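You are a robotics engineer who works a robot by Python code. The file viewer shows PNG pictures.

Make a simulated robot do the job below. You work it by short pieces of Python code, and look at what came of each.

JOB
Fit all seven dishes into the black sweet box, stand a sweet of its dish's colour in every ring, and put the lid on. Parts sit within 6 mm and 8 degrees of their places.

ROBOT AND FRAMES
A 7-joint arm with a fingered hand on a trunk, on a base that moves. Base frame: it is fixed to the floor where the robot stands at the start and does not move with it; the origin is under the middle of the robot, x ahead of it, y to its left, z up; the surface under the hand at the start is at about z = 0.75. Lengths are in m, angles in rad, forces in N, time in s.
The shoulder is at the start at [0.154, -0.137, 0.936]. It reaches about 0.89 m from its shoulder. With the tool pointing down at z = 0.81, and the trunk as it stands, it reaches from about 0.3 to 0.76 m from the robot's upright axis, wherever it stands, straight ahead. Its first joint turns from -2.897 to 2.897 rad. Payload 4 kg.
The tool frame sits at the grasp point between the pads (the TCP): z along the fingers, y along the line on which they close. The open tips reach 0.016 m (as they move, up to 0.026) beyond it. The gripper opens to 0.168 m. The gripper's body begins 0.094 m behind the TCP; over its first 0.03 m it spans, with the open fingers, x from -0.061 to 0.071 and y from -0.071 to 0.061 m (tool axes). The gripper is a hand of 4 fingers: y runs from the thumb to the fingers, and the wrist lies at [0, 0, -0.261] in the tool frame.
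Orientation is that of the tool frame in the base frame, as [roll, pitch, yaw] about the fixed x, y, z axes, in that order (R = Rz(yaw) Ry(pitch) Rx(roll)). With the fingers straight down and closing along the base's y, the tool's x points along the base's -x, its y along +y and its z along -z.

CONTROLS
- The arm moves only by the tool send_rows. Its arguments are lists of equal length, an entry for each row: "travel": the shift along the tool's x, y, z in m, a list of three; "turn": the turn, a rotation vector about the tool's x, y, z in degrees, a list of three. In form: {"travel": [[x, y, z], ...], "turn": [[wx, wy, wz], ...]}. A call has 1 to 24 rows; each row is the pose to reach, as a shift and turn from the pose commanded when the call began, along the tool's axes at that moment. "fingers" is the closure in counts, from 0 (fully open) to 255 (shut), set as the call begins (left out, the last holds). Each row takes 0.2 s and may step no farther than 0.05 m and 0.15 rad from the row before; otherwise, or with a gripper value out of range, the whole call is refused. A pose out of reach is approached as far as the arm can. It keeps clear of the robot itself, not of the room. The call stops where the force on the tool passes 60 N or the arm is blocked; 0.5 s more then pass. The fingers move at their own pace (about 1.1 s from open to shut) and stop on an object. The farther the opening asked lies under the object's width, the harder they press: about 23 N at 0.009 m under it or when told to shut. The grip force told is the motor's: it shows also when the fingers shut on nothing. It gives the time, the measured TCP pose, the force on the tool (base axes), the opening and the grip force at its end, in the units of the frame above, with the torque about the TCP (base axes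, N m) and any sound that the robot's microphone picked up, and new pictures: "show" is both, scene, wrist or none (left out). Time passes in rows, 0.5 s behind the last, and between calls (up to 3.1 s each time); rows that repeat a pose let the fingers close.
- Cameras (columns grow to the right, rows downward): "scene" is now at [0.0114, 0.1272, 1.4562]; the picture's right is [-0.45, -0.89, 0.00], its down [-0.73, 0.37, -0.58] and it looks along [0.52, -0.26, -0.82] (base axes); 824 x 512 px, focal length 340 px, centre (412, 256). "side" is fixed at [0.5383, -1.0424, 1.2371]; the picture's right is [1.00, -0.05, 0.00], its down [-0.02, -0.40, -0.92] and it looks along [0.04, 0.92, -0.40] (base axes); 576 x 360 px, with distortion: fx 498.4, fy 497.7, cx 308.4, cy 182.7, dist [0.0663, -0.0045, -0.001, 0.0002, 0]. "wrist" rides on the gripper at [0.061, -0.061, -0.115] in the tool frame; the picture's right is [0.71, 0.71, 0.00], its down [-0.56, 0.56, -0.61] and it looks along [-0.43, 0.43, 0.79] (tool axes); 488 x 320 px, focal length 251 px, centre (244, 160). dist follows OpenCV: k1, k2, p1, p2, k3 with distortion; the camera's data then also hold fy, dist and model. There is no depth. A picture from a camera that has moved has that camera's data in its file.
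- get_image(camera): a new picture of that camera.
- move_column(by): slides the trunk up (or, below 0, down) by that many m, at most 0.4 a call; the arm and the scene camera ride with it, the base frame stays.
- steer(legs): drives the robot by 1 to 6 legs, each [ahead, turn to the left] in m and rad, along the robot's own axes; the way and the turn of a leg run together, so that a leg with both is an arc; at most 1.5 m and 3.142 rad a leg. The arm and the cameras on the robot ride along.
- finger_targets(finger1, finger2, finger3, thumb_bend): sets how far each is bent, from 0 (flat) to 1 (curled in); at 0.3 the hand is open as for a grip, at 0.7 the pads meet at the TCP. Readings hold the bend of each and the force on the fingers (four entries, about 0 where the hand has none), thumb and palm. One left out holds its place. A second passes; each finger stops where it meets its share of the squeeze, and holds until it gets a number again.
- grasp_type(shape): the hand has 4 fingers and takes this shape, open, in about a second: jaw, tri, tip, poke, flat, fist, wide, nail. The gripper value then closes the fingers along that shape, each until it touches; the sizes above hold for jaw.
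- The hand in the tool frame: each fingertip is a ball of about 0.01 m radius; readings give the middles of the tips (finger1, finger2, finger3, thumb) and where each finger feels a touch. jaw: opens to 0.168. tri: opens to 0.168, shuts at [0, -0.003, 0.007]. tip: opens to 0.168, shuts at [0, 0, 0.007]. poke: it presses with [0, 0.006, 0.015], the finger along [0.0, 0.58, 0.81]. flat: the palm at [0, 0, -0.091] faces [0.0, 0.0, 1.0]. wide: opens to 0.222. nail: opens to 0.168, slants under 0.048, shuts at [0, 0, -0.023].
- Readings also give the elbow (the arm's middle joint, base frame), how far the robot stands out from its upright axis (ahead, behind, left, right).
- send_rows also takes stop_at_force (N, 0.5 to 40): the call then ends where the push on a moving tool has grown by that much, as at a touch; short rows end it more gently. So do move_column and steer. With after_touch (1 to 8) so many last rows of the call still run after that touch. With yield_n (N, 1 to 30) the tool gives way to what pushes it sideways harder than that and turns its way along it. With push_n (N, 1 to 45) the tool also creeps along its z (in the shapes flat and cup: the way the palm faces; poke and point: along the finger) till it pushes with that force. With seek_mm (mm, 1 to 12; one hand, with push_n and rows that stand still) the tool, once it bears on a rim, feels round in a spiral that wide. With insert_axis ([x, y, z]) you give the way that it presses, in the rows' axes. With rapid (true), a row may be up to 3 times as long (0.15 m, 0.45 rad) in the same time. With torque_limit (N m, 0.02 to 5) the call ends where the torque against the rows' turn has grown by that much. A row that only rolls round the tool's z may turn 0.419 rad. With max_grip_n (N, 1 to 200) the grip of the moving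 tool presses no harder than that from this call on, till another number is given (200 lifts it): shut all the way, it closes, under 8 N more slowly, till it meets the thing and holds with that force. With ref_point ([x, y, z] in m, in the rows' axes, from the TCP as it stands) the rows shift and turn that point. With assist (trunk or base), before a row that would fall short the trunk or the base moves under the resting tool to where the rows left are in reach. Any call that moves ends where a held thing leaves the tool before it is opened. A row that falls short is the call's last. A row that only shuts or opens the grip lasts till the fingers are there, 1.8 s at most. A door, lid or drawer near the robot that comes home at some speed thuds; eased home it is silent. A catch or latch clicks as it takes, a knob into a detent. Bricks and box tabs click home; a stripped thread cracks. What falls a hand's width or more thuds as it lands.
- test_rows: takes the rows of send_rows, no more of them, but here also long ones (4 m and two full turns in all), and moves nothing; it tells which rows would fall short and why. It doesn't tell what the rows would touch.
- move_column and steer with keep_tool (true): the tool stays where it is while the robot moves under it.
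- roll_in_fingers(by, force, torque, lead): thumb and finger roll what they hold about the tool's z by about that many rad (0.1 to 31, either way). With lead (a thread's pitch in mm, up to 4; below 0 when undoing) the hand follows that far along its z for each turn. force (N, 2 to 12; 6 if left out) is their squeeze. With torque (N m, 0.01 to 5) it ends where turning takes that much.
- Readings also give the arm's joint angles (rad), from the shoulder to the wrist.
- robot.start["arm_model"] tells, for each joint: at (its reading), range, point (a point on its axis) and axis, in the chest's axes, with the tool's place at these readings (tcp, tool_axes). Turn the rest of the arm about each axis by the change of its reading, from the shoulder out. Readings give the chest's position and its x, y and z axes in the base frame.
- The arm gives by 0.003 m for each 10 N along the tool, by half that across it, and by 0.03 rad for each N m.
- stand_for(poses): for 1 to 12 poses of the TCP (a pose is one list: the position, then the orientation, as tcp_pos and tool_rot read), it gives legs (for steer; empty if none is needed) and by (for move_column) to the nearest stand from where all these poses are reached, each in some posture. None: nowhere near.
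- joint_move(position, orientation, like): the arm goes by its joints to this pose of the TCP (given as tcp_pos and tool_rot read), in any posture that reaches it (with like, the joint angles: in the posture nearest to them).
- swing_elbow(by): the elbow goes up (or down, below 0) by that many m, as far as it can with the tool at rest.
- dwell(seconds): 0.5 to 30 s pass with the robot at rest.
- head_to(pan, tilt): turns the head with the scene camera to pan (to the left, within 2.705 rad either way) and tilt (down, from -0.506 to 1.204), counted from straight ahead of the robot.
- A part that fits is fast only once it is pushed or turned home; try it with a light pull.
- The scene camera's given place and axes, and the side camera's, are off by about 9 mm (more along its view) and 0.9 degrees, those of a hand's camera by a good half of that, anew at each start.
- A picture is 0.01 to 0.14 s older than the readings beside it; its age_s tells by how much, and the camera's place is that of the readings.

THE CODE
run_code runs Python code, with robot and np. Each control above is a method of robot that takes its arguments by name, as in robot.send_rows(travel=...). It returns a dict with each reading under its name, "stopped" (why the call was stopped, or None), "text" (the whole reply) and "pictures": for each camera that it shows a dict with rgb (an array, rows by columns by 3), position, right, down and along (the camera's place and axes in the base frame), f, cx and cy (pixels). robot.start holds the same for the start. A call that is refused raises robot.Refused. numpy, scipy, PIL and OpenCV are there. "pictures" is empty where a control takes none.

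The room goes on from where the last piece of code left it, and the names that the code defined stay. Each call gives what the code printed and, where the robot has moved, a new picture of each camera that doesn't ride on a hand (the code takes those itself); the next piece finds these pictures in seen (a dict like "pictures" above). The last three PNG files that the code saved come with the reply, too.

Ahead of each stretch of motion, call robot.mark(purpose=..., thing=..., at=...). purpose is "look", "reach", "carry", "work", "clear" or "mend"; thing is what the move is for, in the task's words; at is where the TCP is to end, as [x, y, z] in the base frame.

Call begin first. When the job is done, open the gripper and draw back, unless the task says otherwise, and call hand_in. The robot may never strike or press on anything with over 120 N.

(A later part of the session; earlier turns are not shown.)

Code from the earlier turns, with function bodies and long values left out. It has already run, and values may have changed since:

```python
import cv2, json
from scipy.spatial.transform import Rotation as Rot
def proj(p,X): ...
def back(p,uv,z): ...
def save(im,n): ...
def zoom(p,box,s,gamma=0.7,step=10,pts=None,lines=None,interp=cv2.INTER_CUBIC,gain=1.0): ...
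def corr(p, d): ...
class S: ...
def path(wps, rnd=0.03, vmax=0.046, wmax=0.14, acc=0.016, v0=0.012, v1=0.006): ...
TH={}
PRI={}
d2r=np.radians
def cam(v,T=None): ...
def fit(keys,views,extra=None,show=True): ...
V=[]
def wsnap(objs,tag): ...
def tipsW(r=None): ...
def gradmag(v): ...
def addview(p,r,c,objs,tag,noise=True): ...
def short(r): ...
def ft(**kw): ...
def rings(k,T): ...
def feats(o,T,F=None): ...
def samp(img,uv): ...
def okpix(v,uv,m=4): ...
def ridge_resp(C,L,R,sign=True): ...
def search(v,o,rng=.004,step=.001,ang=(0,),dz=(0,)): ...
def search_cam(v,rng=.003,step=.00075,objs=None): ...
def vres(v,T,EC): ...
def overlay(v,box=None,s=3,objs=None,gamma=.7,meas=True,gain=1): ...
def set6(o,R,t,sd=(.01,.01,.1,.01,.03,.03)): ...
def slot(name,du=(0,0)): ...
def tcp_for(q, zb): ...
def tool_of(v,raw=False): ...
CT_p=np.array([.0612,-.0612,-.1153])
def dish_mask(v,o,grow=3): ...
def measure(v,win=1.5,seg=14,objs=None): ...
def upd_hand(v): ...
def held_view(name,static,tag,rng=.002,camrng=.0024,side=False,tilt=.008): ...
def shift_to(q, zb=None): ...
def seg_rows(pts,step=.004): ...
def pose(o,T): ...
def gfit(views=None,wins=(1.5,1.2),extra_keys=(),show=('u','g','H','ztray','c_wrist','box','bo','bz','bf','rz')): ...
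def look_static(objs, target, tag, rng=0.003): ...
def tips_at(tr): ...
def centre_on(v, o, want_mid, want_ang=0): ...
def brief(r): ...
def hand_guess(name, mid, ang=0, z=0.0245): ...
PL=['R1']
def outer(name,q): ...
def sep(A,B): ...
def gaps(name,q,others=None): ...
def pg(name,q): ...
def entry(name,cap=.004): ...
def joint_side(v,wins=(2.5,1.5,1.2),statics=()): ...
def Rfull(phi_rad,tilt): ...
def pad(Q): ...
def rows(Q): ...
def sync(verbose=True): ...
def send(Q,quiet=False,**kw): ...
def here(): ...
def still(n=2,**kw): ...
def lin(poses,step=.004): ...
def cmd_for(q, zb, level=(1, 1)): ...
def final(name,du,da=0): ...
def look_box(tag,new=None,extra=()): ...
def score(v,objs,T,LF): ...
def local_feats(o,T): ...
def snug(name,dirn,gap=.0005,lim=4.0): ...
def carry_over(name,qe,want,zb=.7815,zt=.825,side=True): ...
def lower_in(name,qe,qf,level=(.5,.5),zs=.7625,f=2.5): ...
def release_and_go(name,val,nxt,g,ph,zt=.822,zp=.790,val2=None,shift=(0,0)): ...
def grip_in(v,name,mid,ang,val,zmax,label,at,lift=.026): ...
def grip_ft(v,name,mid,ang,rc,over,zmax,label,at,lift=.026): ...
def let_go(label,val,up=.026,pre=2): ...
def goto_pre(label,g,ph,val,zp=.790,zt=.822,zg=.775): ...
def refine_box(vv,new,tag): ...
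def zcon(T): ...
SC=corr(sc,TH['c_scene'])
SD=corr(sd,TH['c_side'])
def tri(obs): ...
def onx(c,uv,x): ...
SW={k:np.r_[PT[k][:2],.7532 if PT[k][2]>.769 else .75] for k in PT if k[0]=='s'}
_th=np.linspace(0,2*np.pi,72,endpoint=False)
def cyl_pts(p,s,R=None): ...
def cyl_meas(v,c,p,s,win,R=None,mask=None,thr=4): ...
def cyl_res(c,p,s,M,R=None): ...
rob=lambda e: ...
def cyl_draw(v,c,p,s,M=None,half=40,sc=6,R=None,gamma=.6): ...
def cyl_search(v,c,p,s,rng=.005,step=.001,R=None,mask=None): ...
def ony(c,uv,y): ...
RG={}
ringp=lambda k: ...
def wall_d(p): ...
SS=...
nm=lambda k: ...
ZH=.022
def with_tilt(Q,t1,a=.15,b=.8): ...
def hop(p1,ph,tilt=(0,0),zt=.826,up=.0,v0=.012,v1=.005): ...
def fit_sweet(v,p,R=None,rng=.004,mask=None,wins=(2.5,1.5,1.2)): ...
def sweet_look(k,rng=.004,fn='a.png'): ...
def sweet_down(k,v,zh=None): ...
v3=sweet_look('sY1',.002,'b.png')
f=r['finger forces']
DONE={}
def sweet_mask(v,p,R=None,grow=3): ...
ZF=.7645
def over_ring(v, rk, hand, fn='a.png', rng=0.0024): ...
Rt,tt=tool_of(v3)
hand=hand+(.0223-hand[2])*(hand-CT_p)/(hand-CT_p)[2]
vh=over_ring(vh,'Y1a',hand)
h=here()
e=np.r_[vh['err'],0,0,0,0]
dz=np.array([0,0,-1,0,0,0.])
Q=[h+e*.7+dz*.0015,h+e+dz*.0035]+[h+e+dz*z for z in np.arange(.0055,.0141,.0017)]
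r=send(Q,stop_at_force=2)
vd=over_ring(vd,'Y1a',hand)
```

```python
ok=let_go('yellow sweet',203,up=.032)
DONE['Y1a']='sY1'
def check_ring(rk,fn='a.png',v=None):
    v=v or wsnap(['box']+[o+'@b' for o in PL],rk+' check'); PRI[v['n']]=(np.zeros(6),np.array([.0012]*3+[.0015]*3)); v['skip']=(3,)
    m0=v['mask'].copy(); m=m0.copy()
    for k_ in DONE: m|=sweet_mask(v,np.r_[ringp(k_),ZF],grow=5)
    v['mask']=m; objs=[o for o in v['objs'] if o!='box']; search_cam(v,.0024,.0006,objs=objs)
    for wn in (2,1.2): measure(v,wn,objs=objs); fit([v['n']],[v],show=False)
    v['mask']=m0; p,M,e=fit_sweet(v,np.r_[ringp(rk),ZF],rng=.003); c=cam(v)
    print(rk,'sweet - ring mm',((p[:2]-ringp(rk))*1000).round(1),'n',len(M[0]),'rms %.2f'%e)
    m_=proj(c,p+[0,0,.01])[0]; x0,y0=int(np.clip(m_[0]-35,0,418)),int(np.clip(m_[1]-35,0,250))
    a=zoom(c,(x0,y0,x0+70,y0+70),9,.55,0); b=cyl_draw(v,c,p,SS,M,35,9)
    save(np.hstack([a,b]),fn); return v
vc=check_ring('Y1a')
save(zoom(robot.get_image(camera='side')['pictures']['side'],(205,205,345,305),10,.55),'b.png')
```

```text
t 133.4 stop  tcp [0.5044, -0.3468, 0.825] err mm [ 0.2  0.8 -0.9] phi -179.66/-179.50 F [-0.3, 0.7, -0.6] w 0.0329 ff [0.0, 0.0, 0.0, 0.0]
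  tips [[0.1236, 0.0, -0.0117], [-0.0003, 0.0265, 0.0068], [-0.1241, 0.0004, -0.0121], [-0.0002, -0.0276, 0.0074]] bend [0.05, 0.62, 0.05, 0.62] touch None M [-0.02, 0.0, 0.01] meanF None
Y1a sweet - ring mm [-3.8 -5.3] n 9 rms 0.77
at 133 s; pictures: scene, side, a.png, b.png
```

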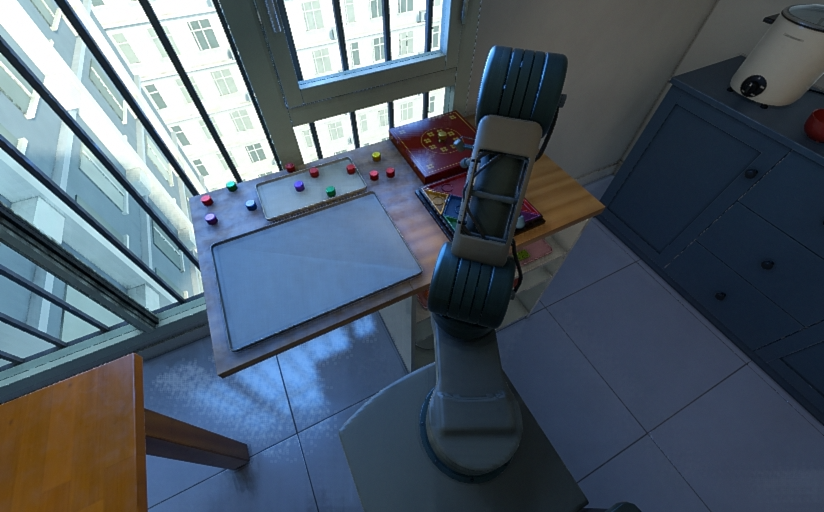

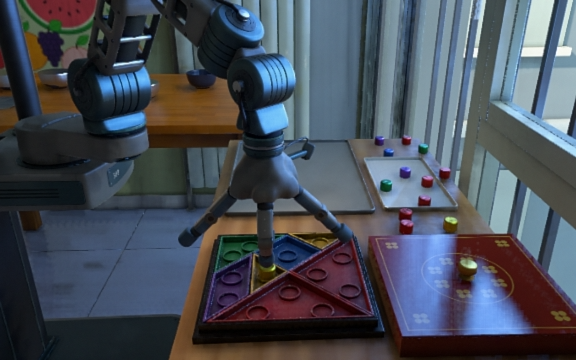

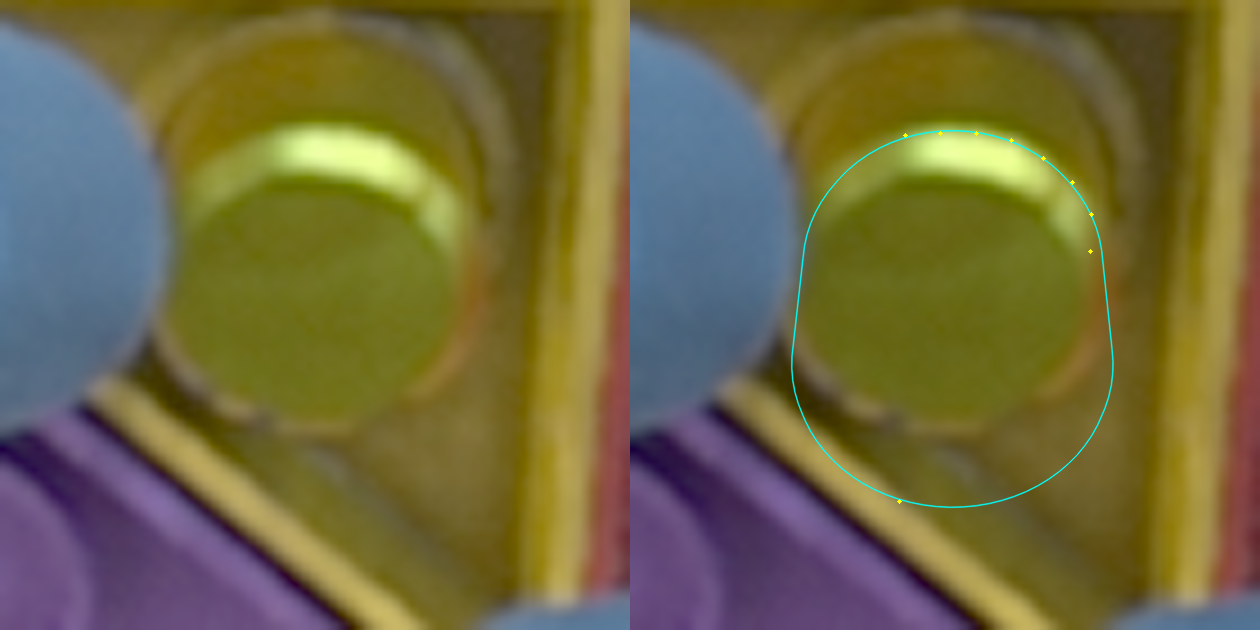

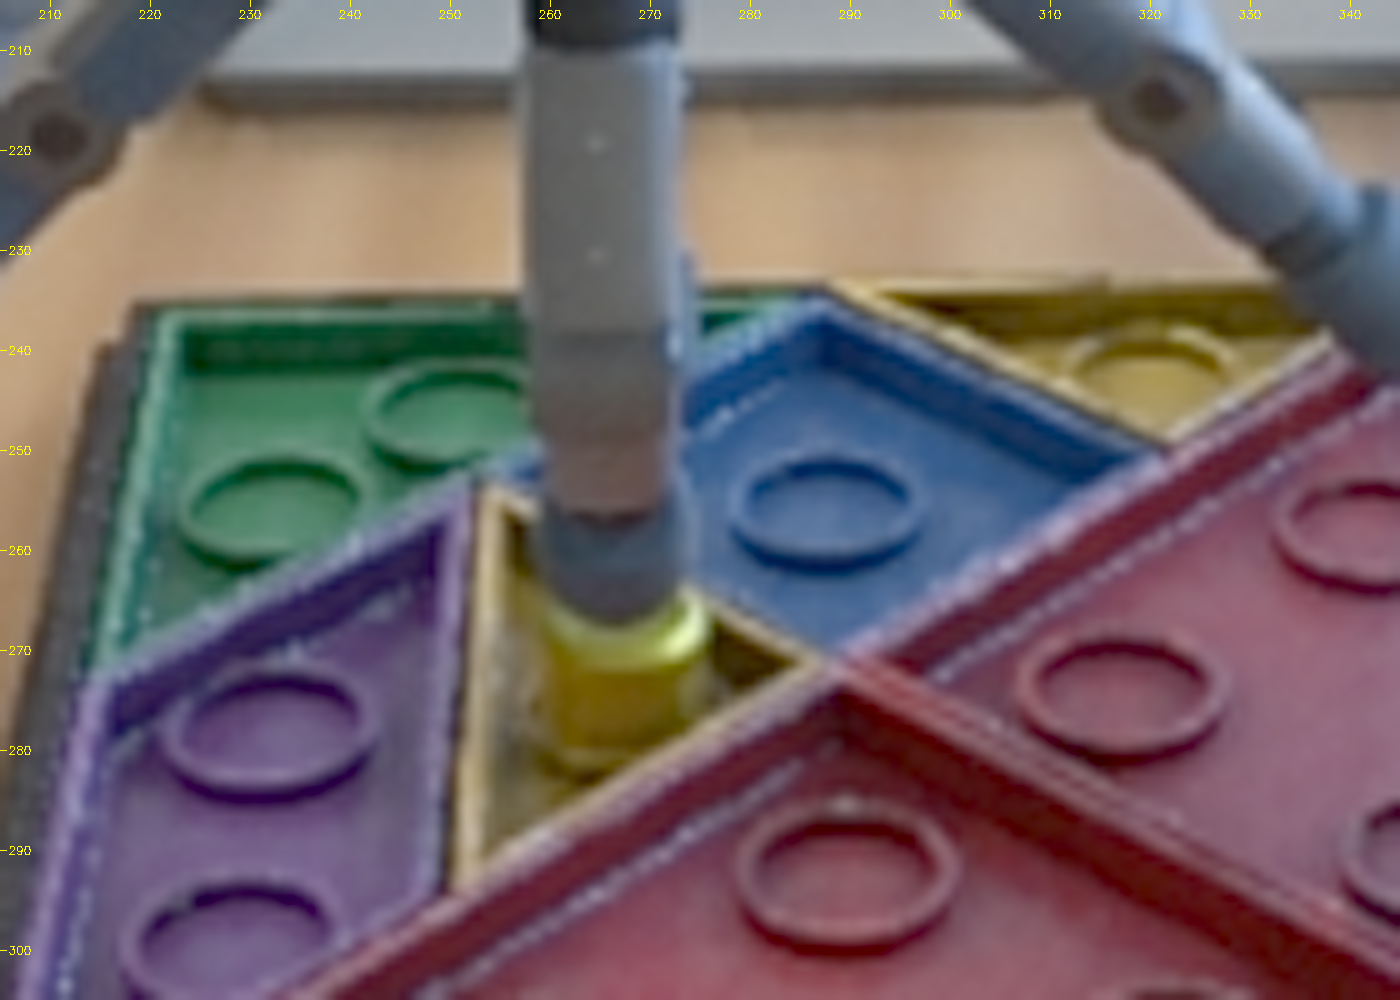

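```python
def check_ring(rk,fn='a.png',v=None):
    v=v or wsnap(['box']+[o+'@b' for o in PL],rk+' check'); PRI[v['n']]=(np.zeros(6),np.array([.0012]*3+[.0015]*3)); v['skip']=(3,)
    m0=v['mask'].copy(); m=m0.copy()
    for k_ in DONE: m|=sweet_mask(v,np.r_[ringp(k_),ZF],grow=5)
    v['mask']=m; objs=[o for o in v['objs'] if o!='box']; search_cam(v,.0024,.0006,objs=objs)
    o=RG[rk][0]+'@b'; old=TH[o].copy(); PRI[o]=(old,np.array([.0007,.0007,.004]))
    for wn in (2,1.2): measure(v,wn,objs=objs); fit([v['n'],o],[v],show=False)
    v['mask']=m0; p0=np.r_[ringp(rk),ZF]; p,M,e=fit_sweet(v,p0,rng=0,wins=(3,1.5)); c=cam(v)
    print(rk,'sweet - ring mm',((p[:2]-ringp(rk))*1000).round(1),'n',len(M[0]),'rms %.2f'%e,'dish moved',((TH[o]-old)*[1000,1000,57.3]).round(1))
    m_=proj(c,p0+[0,0,.01])[0]; x0,y0=int(np.clip(m_[0]-35,0,418)),int(np.clip(m_[1]-35,0,250)); bx=(x0,y0,x0+70,y0+70)
    hull=cv2.convexHull(proj(c,cyl_pts(p0,SS)).astype(np.float32))[:,0]
    L=[np.r_[hull,hull[:1]]]+[proj(c,np.c_[ringp(rk)+rr*np.c_[np.cos(_th),np.sin(_th)],np.full(72,.767)])[np.r_[:72,0]] for rr in(.0167,)]
    sd=corr(robot.get_image(camera='side')['pictures']['side'],TH['c_side']); m_=proj(sd,p0+[0,0,.01])[0]; x0,y0=int(m_[0]-17),int(m_[1]-17)
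    hull=cv2.convexHull(proj(sd,cyl_pts(p0,SS)).astype(np.float32))[:,0]
    im=np.hstack([zoom(c,bx,7,.55,0),zoom(c,bx,7,.55,0,lines=L),zoom(sd,(x0,y0,x0+35,y0+35),14,.55,0,lines=[np.r_[hull,hull[:1]]])])
    if fn: save(im,fn)
    v['im']=im; return v
vc=check_ring('Y1a',v=vc)
save(overlay(vc,gamma=.55),'b.png')
print(S.last['text'])
```

```text
Y1a sweet - ring mm [0.7 0. ] n 10 rms 0.48 dish moved [ 0.6 -0.1 -0.1]
clock: 133.4
tcp_pos: [0.5044, -0.3468, 0.825]
tool_rot: [3.14, -0.002, 0.006]
force: [-0.3, 0.7, -0.6]
moment: [-0.02, 0.0, 0.01]
gripper_width: 0.0329
gripper_force: 0.1
shape: tip
bend: [0.05, 0.62, 0.05, 0.62]
finger forces: [0.0, 0.0, 0.0, 0.0, 0.0, 0.1]
fingertips: [[0.1236, 0.0, -0.0117], [-0.0003, 0.0265, 0.0068], [-0.1241, 0.0004, -0.0121], [-0.0002, -0.0276, 0.0074]]
joint angles: [0.443, 0.309, 0.482, 1.74, 0.0, 0.916, 0.812]
elbow: [0.3208, -0.1756, 1.2311]
joints allow a turn about the tool's z of: [2.269, -4.014]
trunk travel left (down, up): [-0.5, 0.09]
robot x, y, heading: [-0.0001, 0.001, 0.0]
stands out: [0.642, 0.255, 0.267, 0.422]
chest position: [-0.0002, 0.0009, 1.0159]
chest axes: [[1.0, 0.0, -0.0001], [0.0, 1.0, 0.0001], [0.0001, -0.0001, 1.0]]
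head pan, tilt: [-0.466, 0.955]
at 133 s; pictures: a.png, b.png
```

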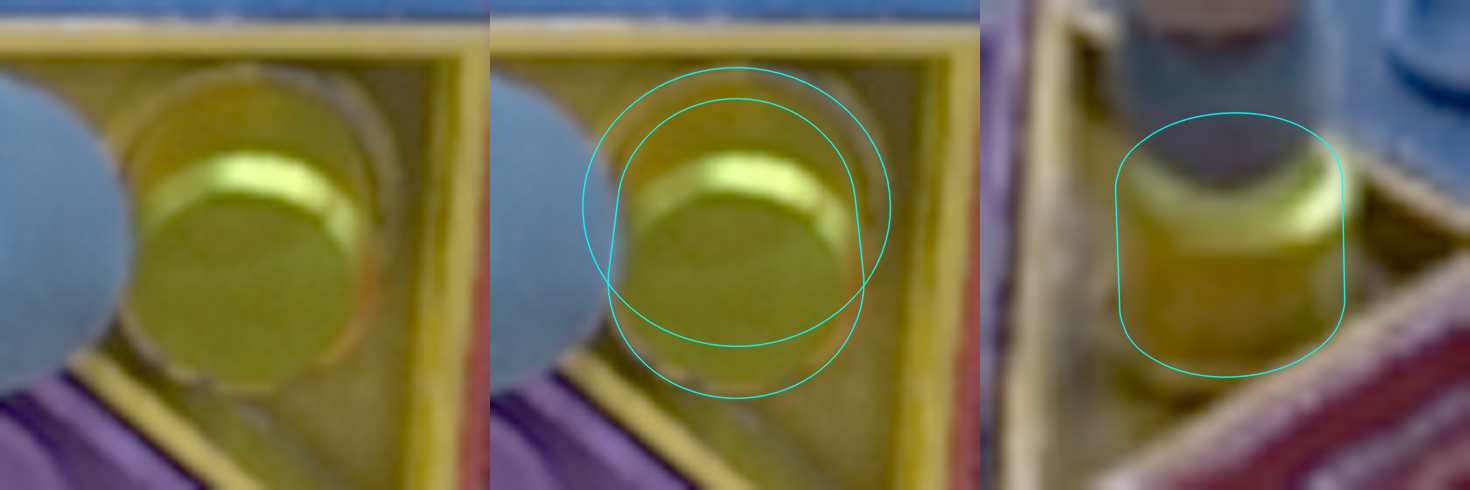

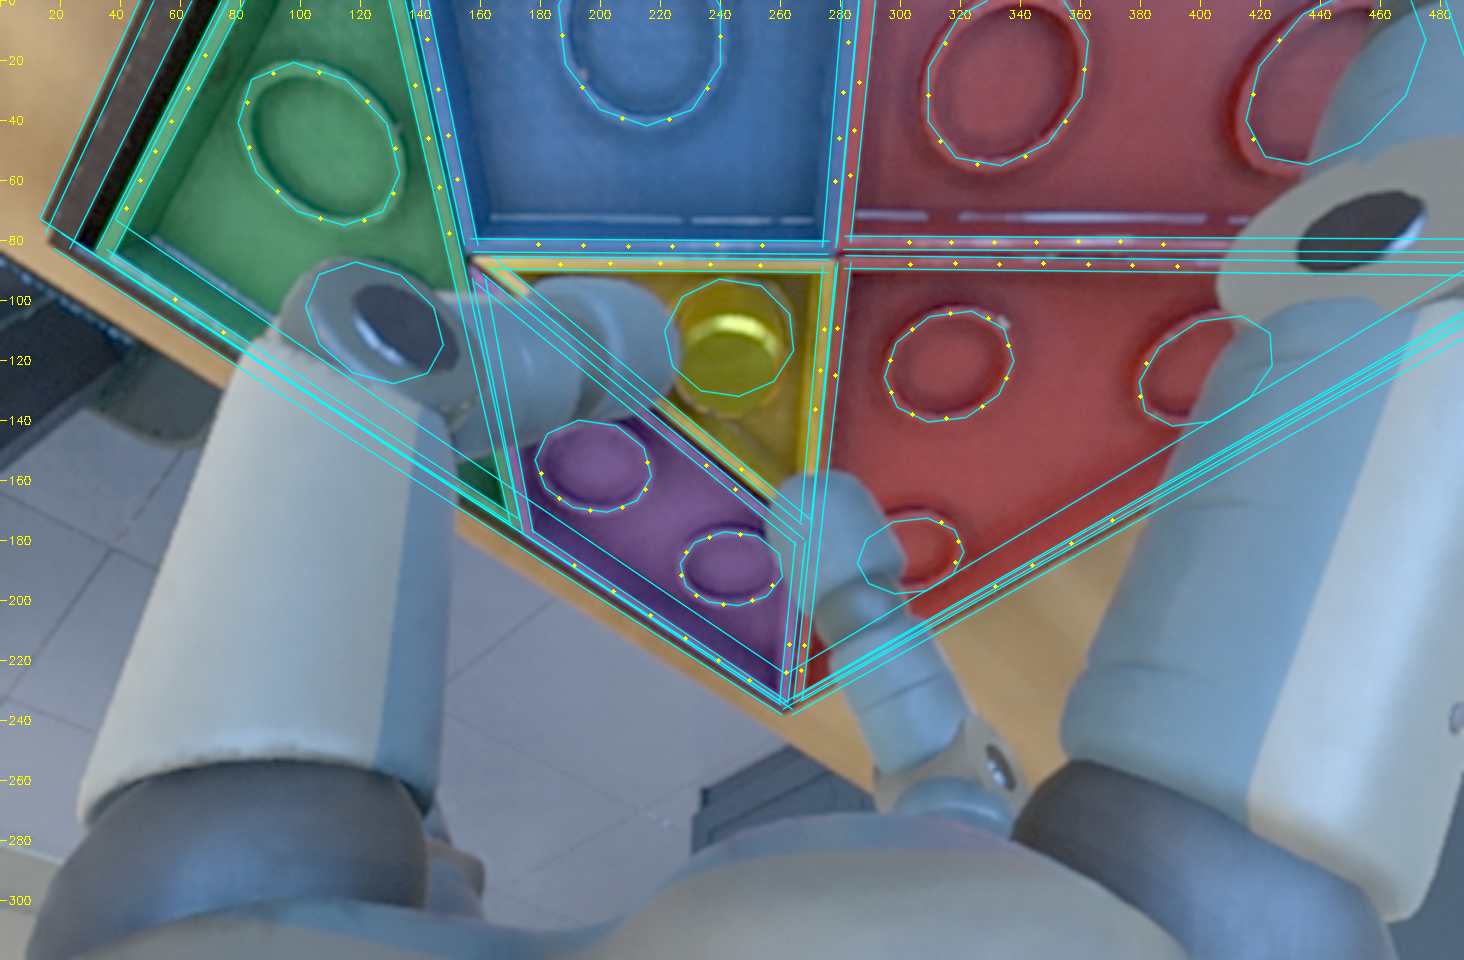

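```python
robot.mark(purpose='reach',thing='red sweet',at=[.781,-.130,.771])
r=robot.move_column(by=.05); S.last=r; print(r['stopped'],r['tcp_pos'],r['chest position'])
r=robot.steer(legs=[[0,.785],[.24,0]],keep_tool=True); S.last=r; print(r['text'])
```

```text
None [0.5051, -0.3477, 0.8768] [-0.0003, -0.0003, 1.0649]
clock: 146.3
tcp_pos: [0.5017, -0.3497, 0.8759]
tool_rot: [-3.138, -0.001, 0.007]
force: [0.2, -0.4, -0.8]
moment: [0.03, -0.03, -0.03]
gripper_width: 0.0329
gripper_force: 0.0
shape: tip
bend: [0.04, 0.62, 0.04, 0.62]
finger forces: [0.0, 0.0, 0.0, 0.1, 0.0, 0.1]
fingertips: [[0.1242, -0.0004, -0.0128], [-0.0003, 0.0265, 0.0068], [-0.1238, -0.0003, -0.0134], [-0.0002, -0.0276, 0.0074]]
joint angles: [1.412, 0.616, 0.796, 1.203, -0.005, 1.145, 0.321]
elbow: [0.4142, -0.0876, 1.2216]
trunk travel left (down, up): [-0.549, 0.041]
robot x, y, heading: [0.1674, 0.1681, 0.789]
stands out: [0.26, 0.263, 0.267, 0.705]
chest position: [0.1682, 0.1667, 1.065]
chest axes: [[0.709, 0.7053, 0.0001], [-0.7053, 0.709, 0.0002], [0.0, -0.0002, 1.0]]
head pan, tilt: [-0.466, 0.955]
at 146 s; pictures: scene, side
```

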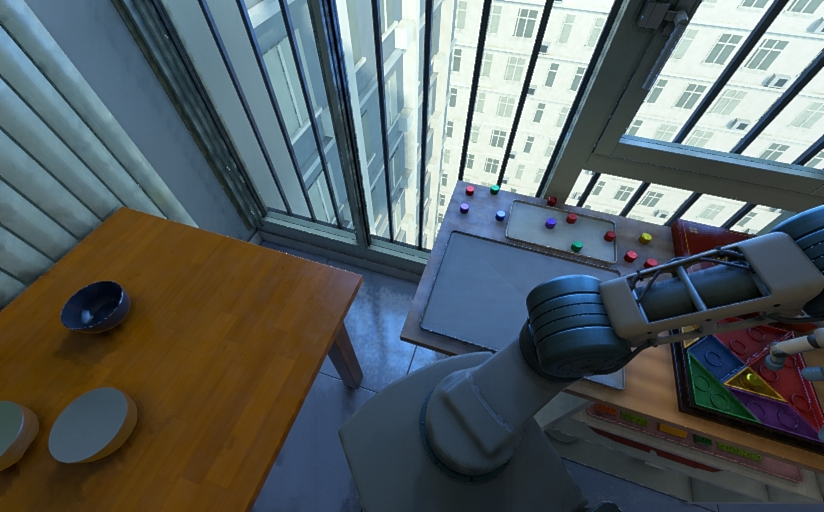

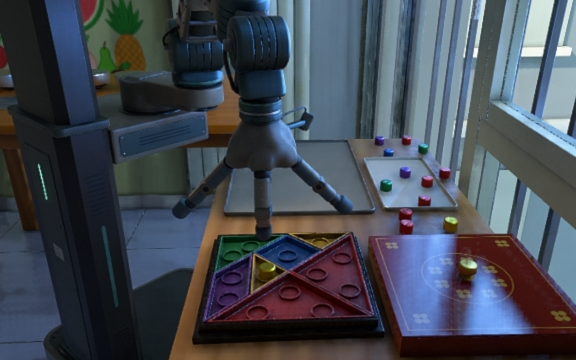

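```python
sc2=seen['scene']; SC2=corr(sc2,TH['c_scene'])
vsc2=addview(sc2,S.last,'c_scene',[],'scene8'); V.pop()
for k in ['sR6','sP2','sG2','sB','sR5','sP1','sR4','sG1','sY2','sR2']:
    p,M,e=fit_sweet(vsc2,SW[k]-[0,0,.001],rng=.008,wins=(1.5,1.2)); print(k,((p-SW[k])*1000).round(1),end='; ')
print()
save(zoom(SC2,(440,0,780,260),4,.55,20),'a.png')
save(zoom(SC2,(300,280,824,512),3,.45,20),'b.png')
print(back(SC2,[(362,388),(358,374)],0),back(SC2,[(401,338)],.75))
```

```text
sR6 [ 3.7  0.6 -1. ]; sP2 [ 3.   1.3 -1. ]; sG2 [ 3.3  0.3 -1. ]; sB [ 2.8  0.8 -1. ]; sR5 [ 3.   0.9 -1. ]; sP1 [ 4.1  0.  -1. ]; sR4 [ 5. -0. -1.]; sG1 [ 2.7  0.1 -1. ]; sY2 [ 5.7 -0.6 -1. ]; sR2 [ 3.1 -0.6 -1. ]; 
[[0.3935 0.5834 0.    ]
 [0.4421 0.6234 0.    ]] [[0.3713 0.3831 0.75  ]]
at 146 s; pictures: a.png, b.png
```

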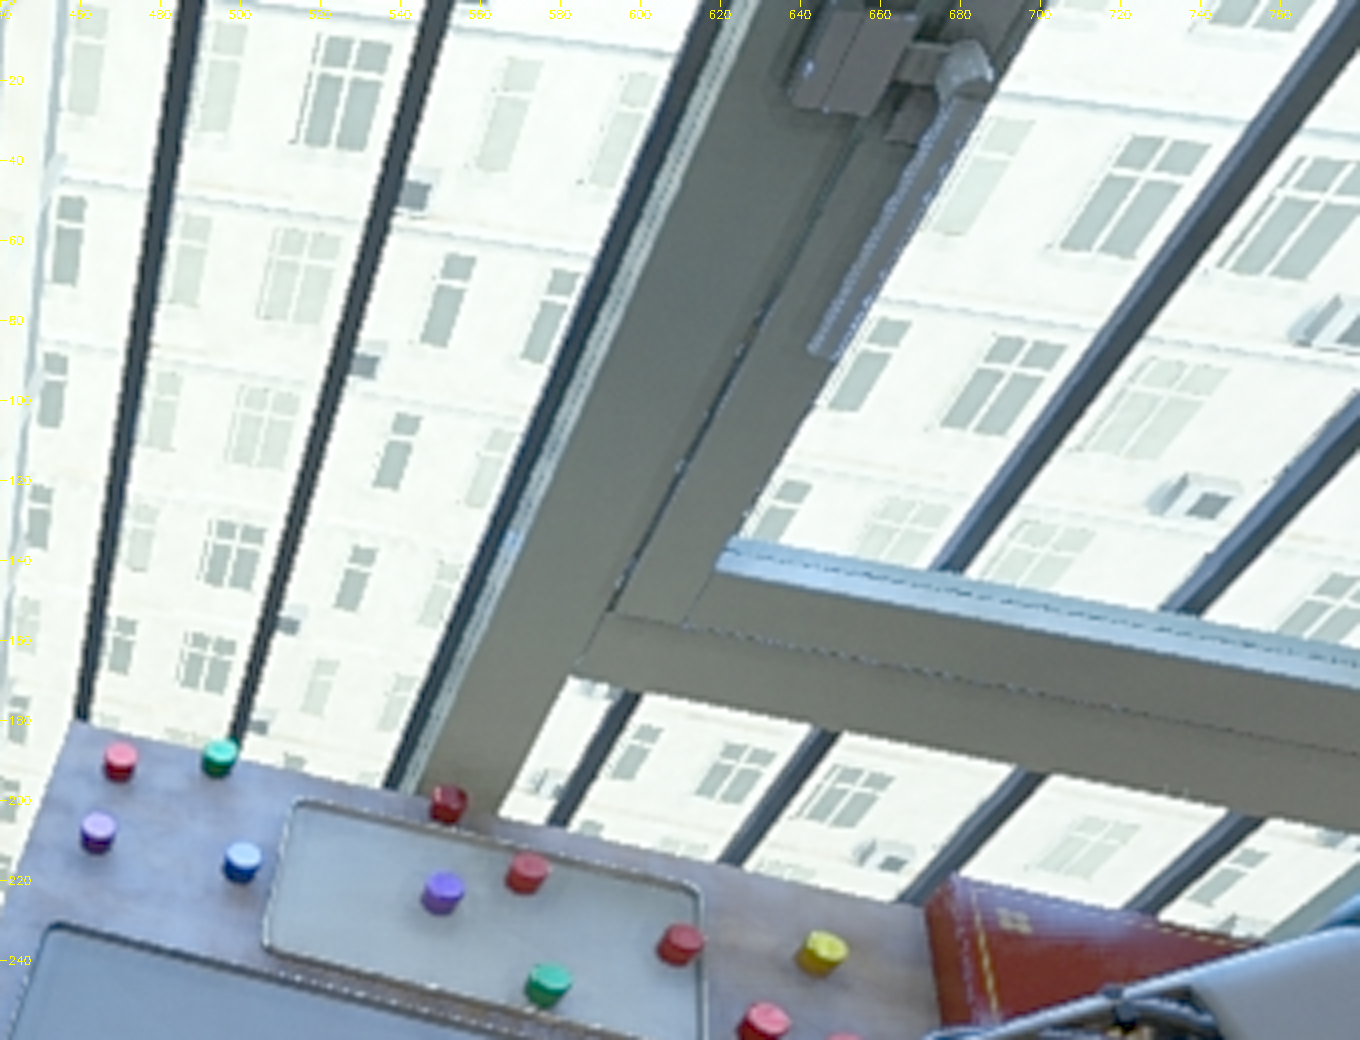

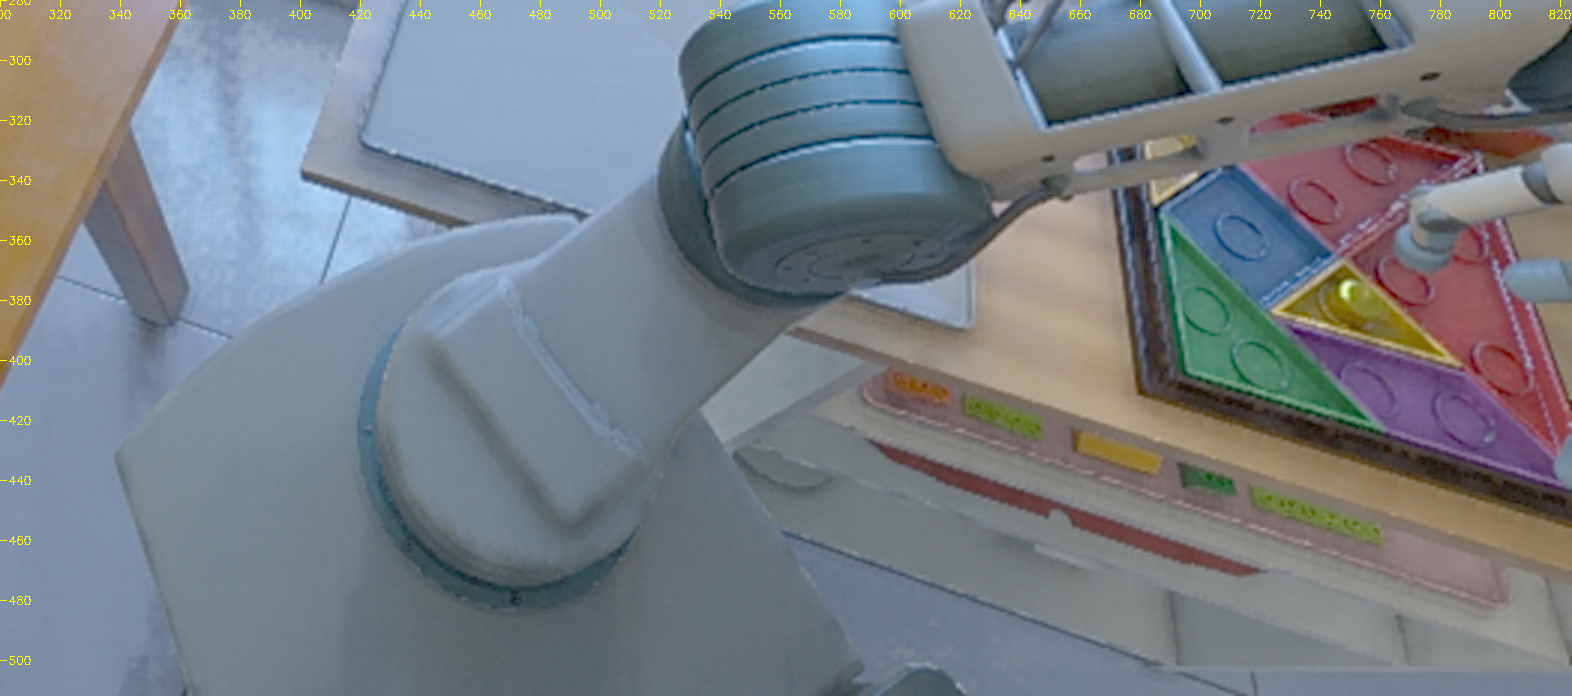

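```python
for n,a,b,c_ in [('sash in',(300.5,89),(489.5,101.5),(618.5,142.5)),('sash out',(288.5,108.5),(486,120.5),(592.5,153)),('beam bot',(292.5,126),(477.5,141.5),(582,168.5)),('handle',(277,31.5),(475,19),(645.5,87.5))]:
    print(n,*tri([(SC,a),(SD,b),(SC2,c_)]))
x,y,hd=S.last['robot x, y, heading']; rho=(.232-y)/(1-np.cos(hd)); x1=x+rho*np.sin(hd)
r=robot.steer(legs=[[rho*hd,-hd],[.43-x1,0]],keep_tool=True); S.last=r; print(r['text'])
```

```text
sash in [ 0.9702 -0.0075  0.964 ] [[-0.3, 0.3], [0.6, -0.8], [0.2, 0.6]]
sash out [0.9876 0.0357 0.9091] [[0.3, 0.2], [0.4, -0.6], [-0.3, 0.3]]
beam bot [0.9795 0.0419 0.8583] [[-0.2, 0.5], [0.9, -0.9], [0.2, 0.7]]
handle [0.9224 0.0168 1.1266] [[-0.3, -0.4], [0.5, -0.8], [-0.4, 1.3]]
clock: 155.7
tcp_pos: [0.5021, -0.3498, 0.876]
tool_rot: [3.14, -0.001, 0.007]
force: [-0.4, -0.3, 0.4]
moment: [0.04, 0.01, 0.02]
gripper_width: 0.0329
gripper_force: 0.1
shape: tip
bend: [0.04, 0.62, 0.04, 0.62]
finger forces: [0.1, 0.0, 0.0, 0.0, 0.0, 0.1]
fingertips: [[0.1242, -0.0004, -0.0128], [-0.0003, 0.0265, 0.0068], [-0.1238, -0.0003, -0.0134], [-0.0002, -0.0276, 0.0074]]
joint angles: [1.126, 0.564, 0.567, 1.597, 0.0, 0.977, -0.141]
elbow: [0.5364, -0.0959, 1.2684]
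trunk travel left (down, up): [-0.549, 0.041]
robot x, y, heading: [0.4305, 0.2231, -0.018]
stands out: [0.256, 0.259, 0.267, 0.651]
chest position: [0.4303, 0.2267, 1.0651]
chest axes: [[0.9999, -0.0162, 0.0003], [0.0162, 0.9999, 0.0002], [-0.0003, -0.0001, 1.0]]
head pan, tilt: [-0.466, 0.955]
at 156 s; pictures: scene, side
```

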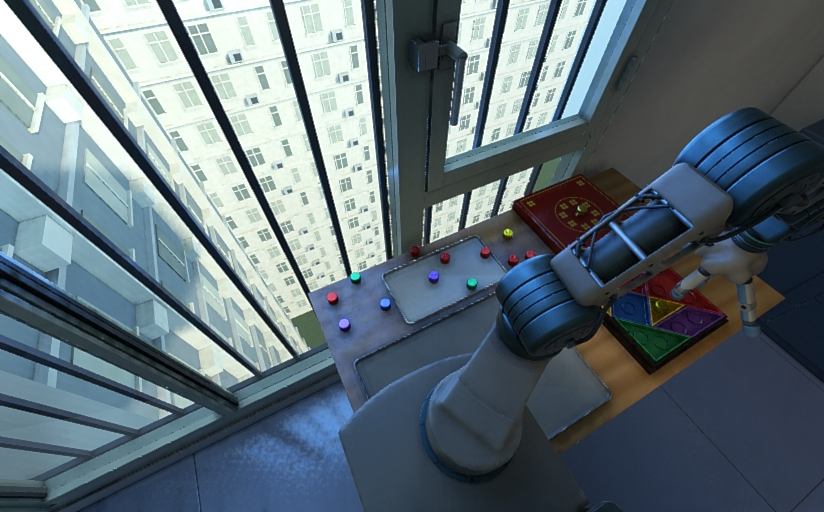

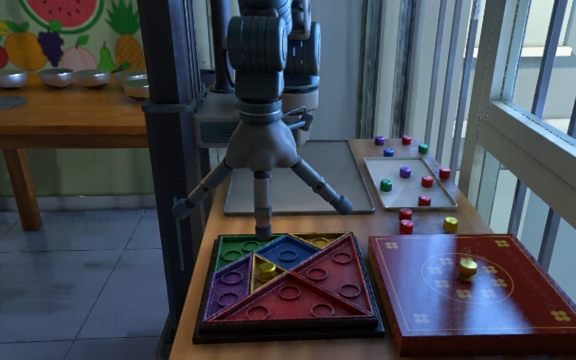

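```python
sync()
print(S.p,S.phi,np.degrees(S.tilt))
vv=wsnap(['box']+[o+'@b' for o in PL],'after drive'); PRI[vv['n']]=(np.zeros(6),np.array([.002]*3+[.002]*3)); vv['skip']=(3,)
objs=[o+'@b' for o in PL]; print(search_cam(vv,.004,.001,objs=objs))
for wn in (2,1.2): measure(vv,wn,objs=objs); fit([vv['n']],[vv],show=False)
print('tool-cmd',((tool_of(vv)[1]-S.p)*1000).round(1),'raw',((tool_of(vv,True)[1]-S.p)*1000).round(1))
save(overlay(vv,gamma=.55),'a.png')
sc3=seen['scene']; SC3=corr(sc3,TH['c_scene']); vsc3=addview(sc3,S.last,'c_scene',[],'scene9'); V.pop()
for k in ['sR6','sP2','sG2','sB','sR5','sP1','sR4','sG1','sY2','sR2','sR3']:
    p,M,e=fit_sweet(vsc3,SW[k]-[0,0,.001],rng=.008,wins=(1.5,1.2)); print(k,((p-SW[k])*1000).round(1),end='; ')
save(zoom(SC3,(290,20,560,340),4,.55,20),'b.png')
def reach(p,ph,tilt=(0,0)):
    tr,tu=rows([np.r_[p,d2r(ph),tilt]]); return robot.test_rows(travel=tr,turn=tu)['text']
print()
print(reach([.8153,-.3851,.803],-180)); print(reach([.586,-.4413,.826],-100))
```

```text
sync dp mm [-2.2 -2.8 50.1] dphi -0.08 tilt [ 0.   -0.04]
[ 0.502  -0.3504  0.876 ] -179.57983848191364 [ 0.0003 -0.0382]
(np.float64(6.6), array([ 0.001, -0.001]))
tool-cmd [-0.8  0.3  0.2] raw [-1.2  0.9  1.2]
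sR6 [ 1.4 -0.2 -1. ]; sP2 [ 0.8  0.3 -1. ]; sG2 [ 1.1 -0.3 -1. ]; sB [ 0.9  0.3 -1. ]; sR5 [ 0.8  0.  -1. ]; sP1 [ 1.7 -1.  -1. ]; sR4 [ 1.6 -0.4 -1. ]; sG1 [ 1.3 -0.9 -1. ]; sY2 [ 3.5 -1.5 -1. ]; sR2 [ 0.9 -1.2 -1. ]; sR3 [ 2.  -1.5 -1. ]; 
every row is in reach
fingertips at the last pose, as now bent (base frame): [[0.939, -0.385, 0.816], [0.815, -0.412, 0.796], [0.691, -0.385, 0.816], [0.815, -0.358, 0.796]]
every row is in reach
fingertips at the last pose, as now bent (base frame): [[0.607, -0.319, 0.839], [0.612, -0.446, 0.819], [0.564, -0.563, 0.839], [0.559, -0.436, 0.819]]
at 156 s; pictures: scene, side, a.png, b.png
```

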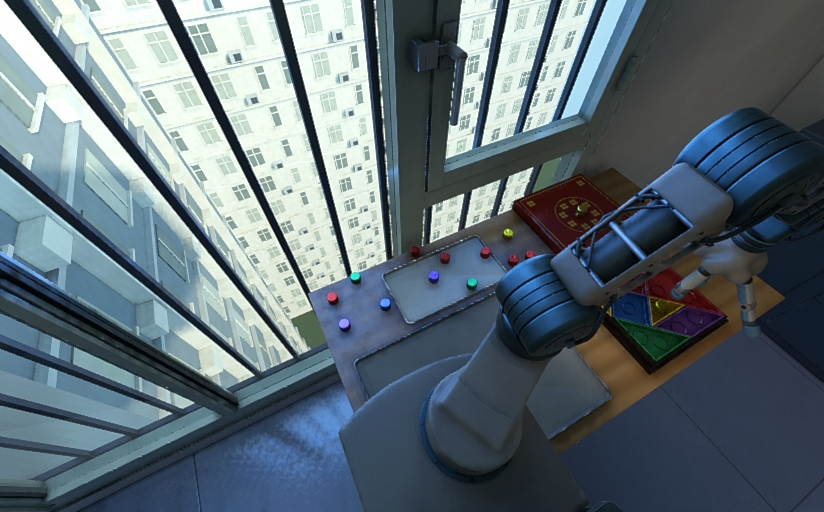

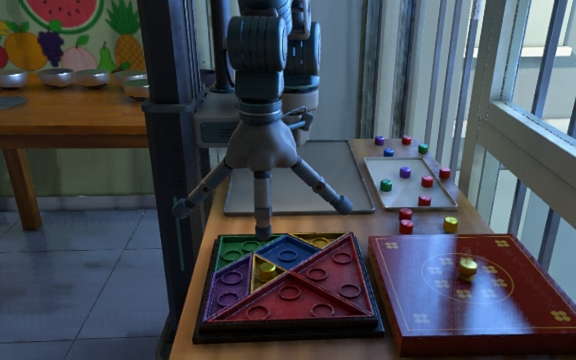

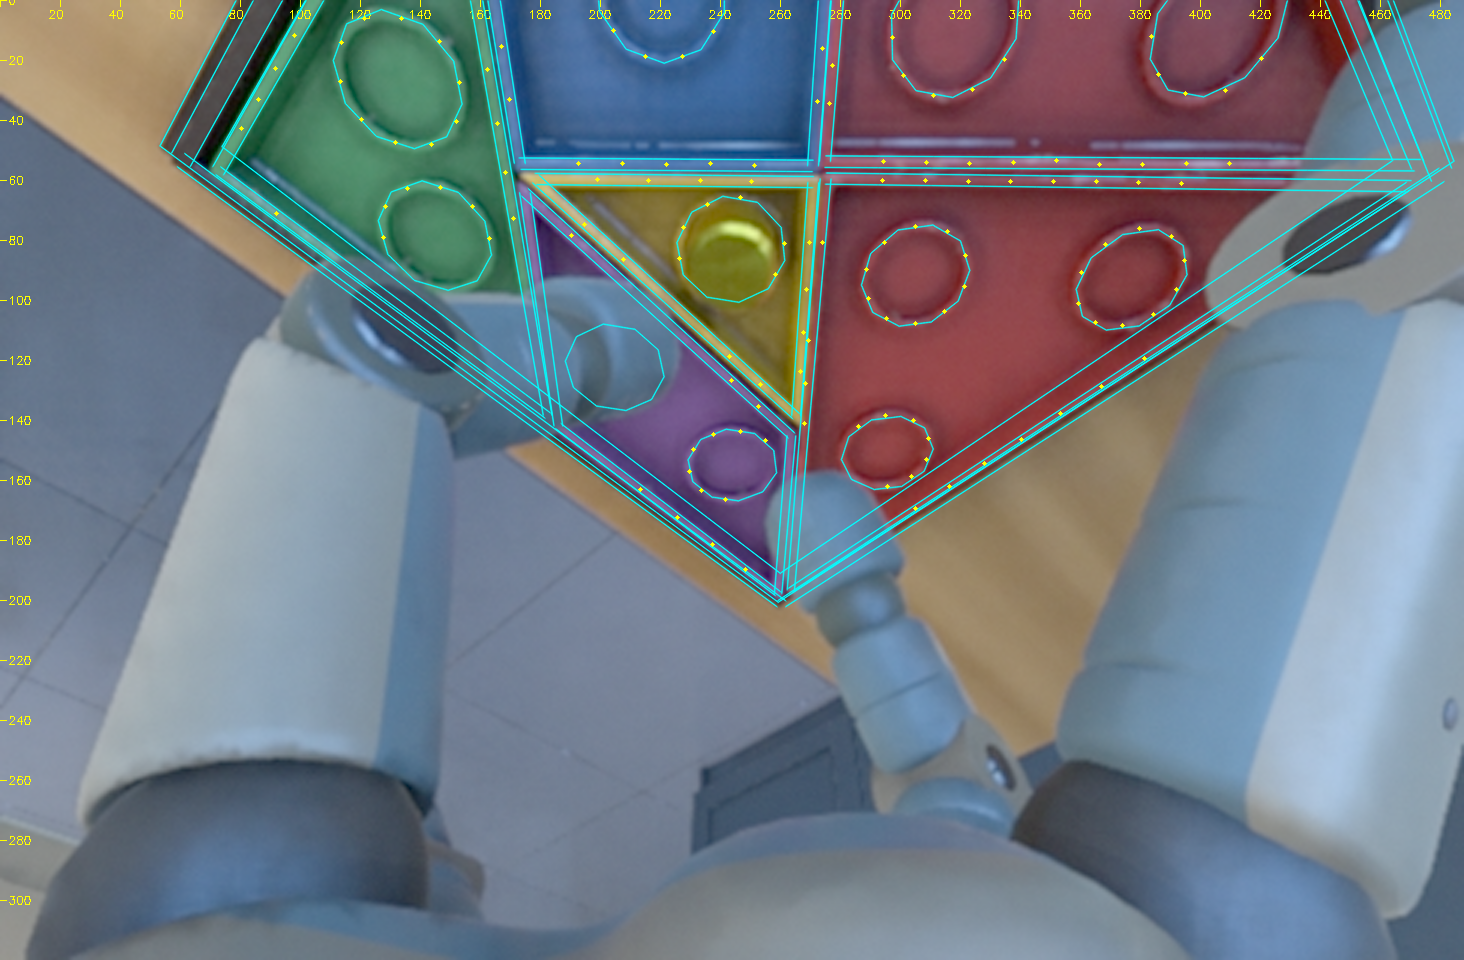

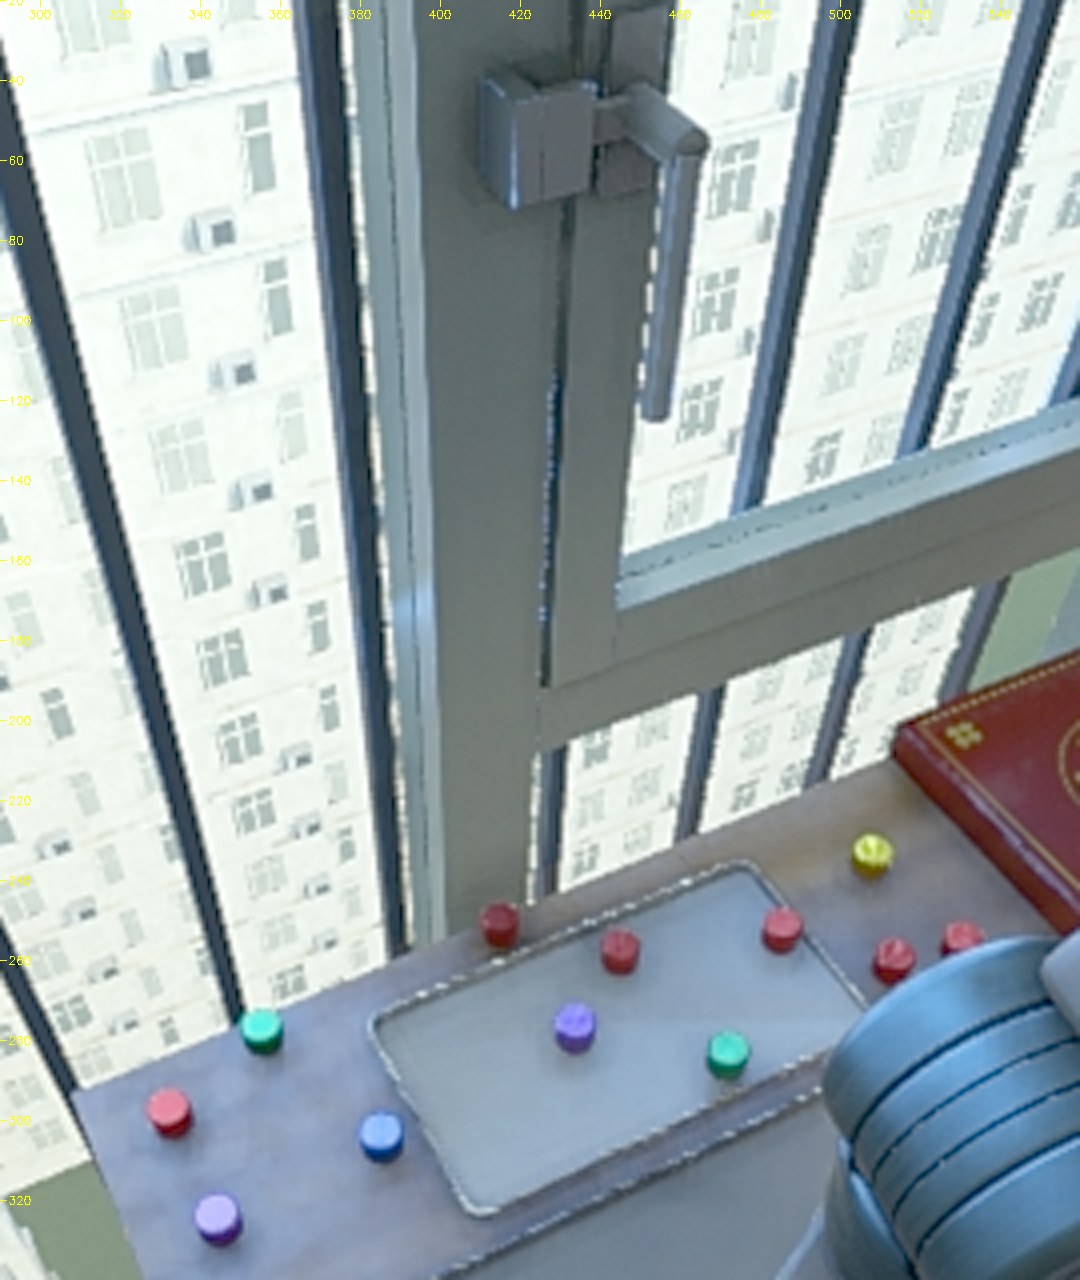

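```python
print('post side',ony(SC3,[(397.5,170),(392.5,170),(387,170),(395,80),(388.5,80)],.108).round(3))
def hop(p1,ph,tilt=(0,0),zt=.826,up=.0,v0=.012,v1=.005,via=None):
    p1=np.array(p1); a=np.array(via if via is not None else p1[:2])-S.p[:2]; a/=np.linalg.norm(a)
    b=p1[:2]-(np.array(via) if via is not None else S.p[:2]); b/=np.linalg.norm(b); w=[]
    if up: w.append((S.p+[0,0,up],S.phi,.008))
    if S.p[2]<zt-.004: w.append((np.r_[S.p[:2]+a*.02,zt],S.phi+.06*(ph-S.phi),.02))
    if via is not None:
        l1=np.linalg.norm(np.array(via)-S.p[:2]); l2=np.linalg.norm(p1[:2]-via); w.append((np.r_[via,zt],S.phi+(ph-S.phi)*l1/(l1+l2),.15))
    w+=[(np.r_[p1[:2]-b*.008,zt],ph,.03),(p1,ph)]
    return with_tilt(path(w,v0=v0,v1=v1),tilt)
def to_sweet(k,ph,tilt=(0,0),via=None,**kw):
    g=SW[k]; robot.mark(purpose='reach',thing=nm(k),at=[g[0],g[1],g[2]+ZH])
    off=Rot.from_rotvec(np.r_[tilt,0]).as_matrix()@[0,0,.006]
    Q=hop([g[0]+off[0],g[1]+off[1],g[2]+ZH+.021],ph,tilt,via=via); r=send(Q,**kw); short(r); return r
SW['sR2'][:2]+=[0,-.0008]
r=to_sweet('sR2',-130,fingers=198,max_grip_n=15)
v=sweet_look('sR2')
```

```text
post side [[0.985 0.108 1.006]
 [1.012 0.108 0.985]
 [1.046 0.108 0.96 ]
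 [0.981 0.108 1.205]
 [1.009 0.108 1.192]]
t 158.4 stop  tcp [0.7807, -0.1287, 0.7918] err mm [-0.5  2.1 -0.2] phi -130.04/-130.00 F [0.3, 0.5, -0.1] w 0.0368 ff [0.0, 0.1, 0.0, 0.1]
  tips [[0.1242, -0.0004, -0.0128], [-0.0004, 0.0289, 0.0075], [-0.1238, -0.0003, -0.0134], [-0.001, -0.0289, 0.0075]] bend [0.04, 0.61, 0.04, 0.61] touch None M [-0.04, 0.01, -0.03] meanF None
sR2 at [ 0.7789 -0.1289  0.749 ] moved [-2.4  1.8  0. ] in tool [ 1.1  1.  29.1] n 25 rms 0.71 tool-cmd [-3.9  1.6  1.1]
at 158 s; pictures: scene, side, a.png
```

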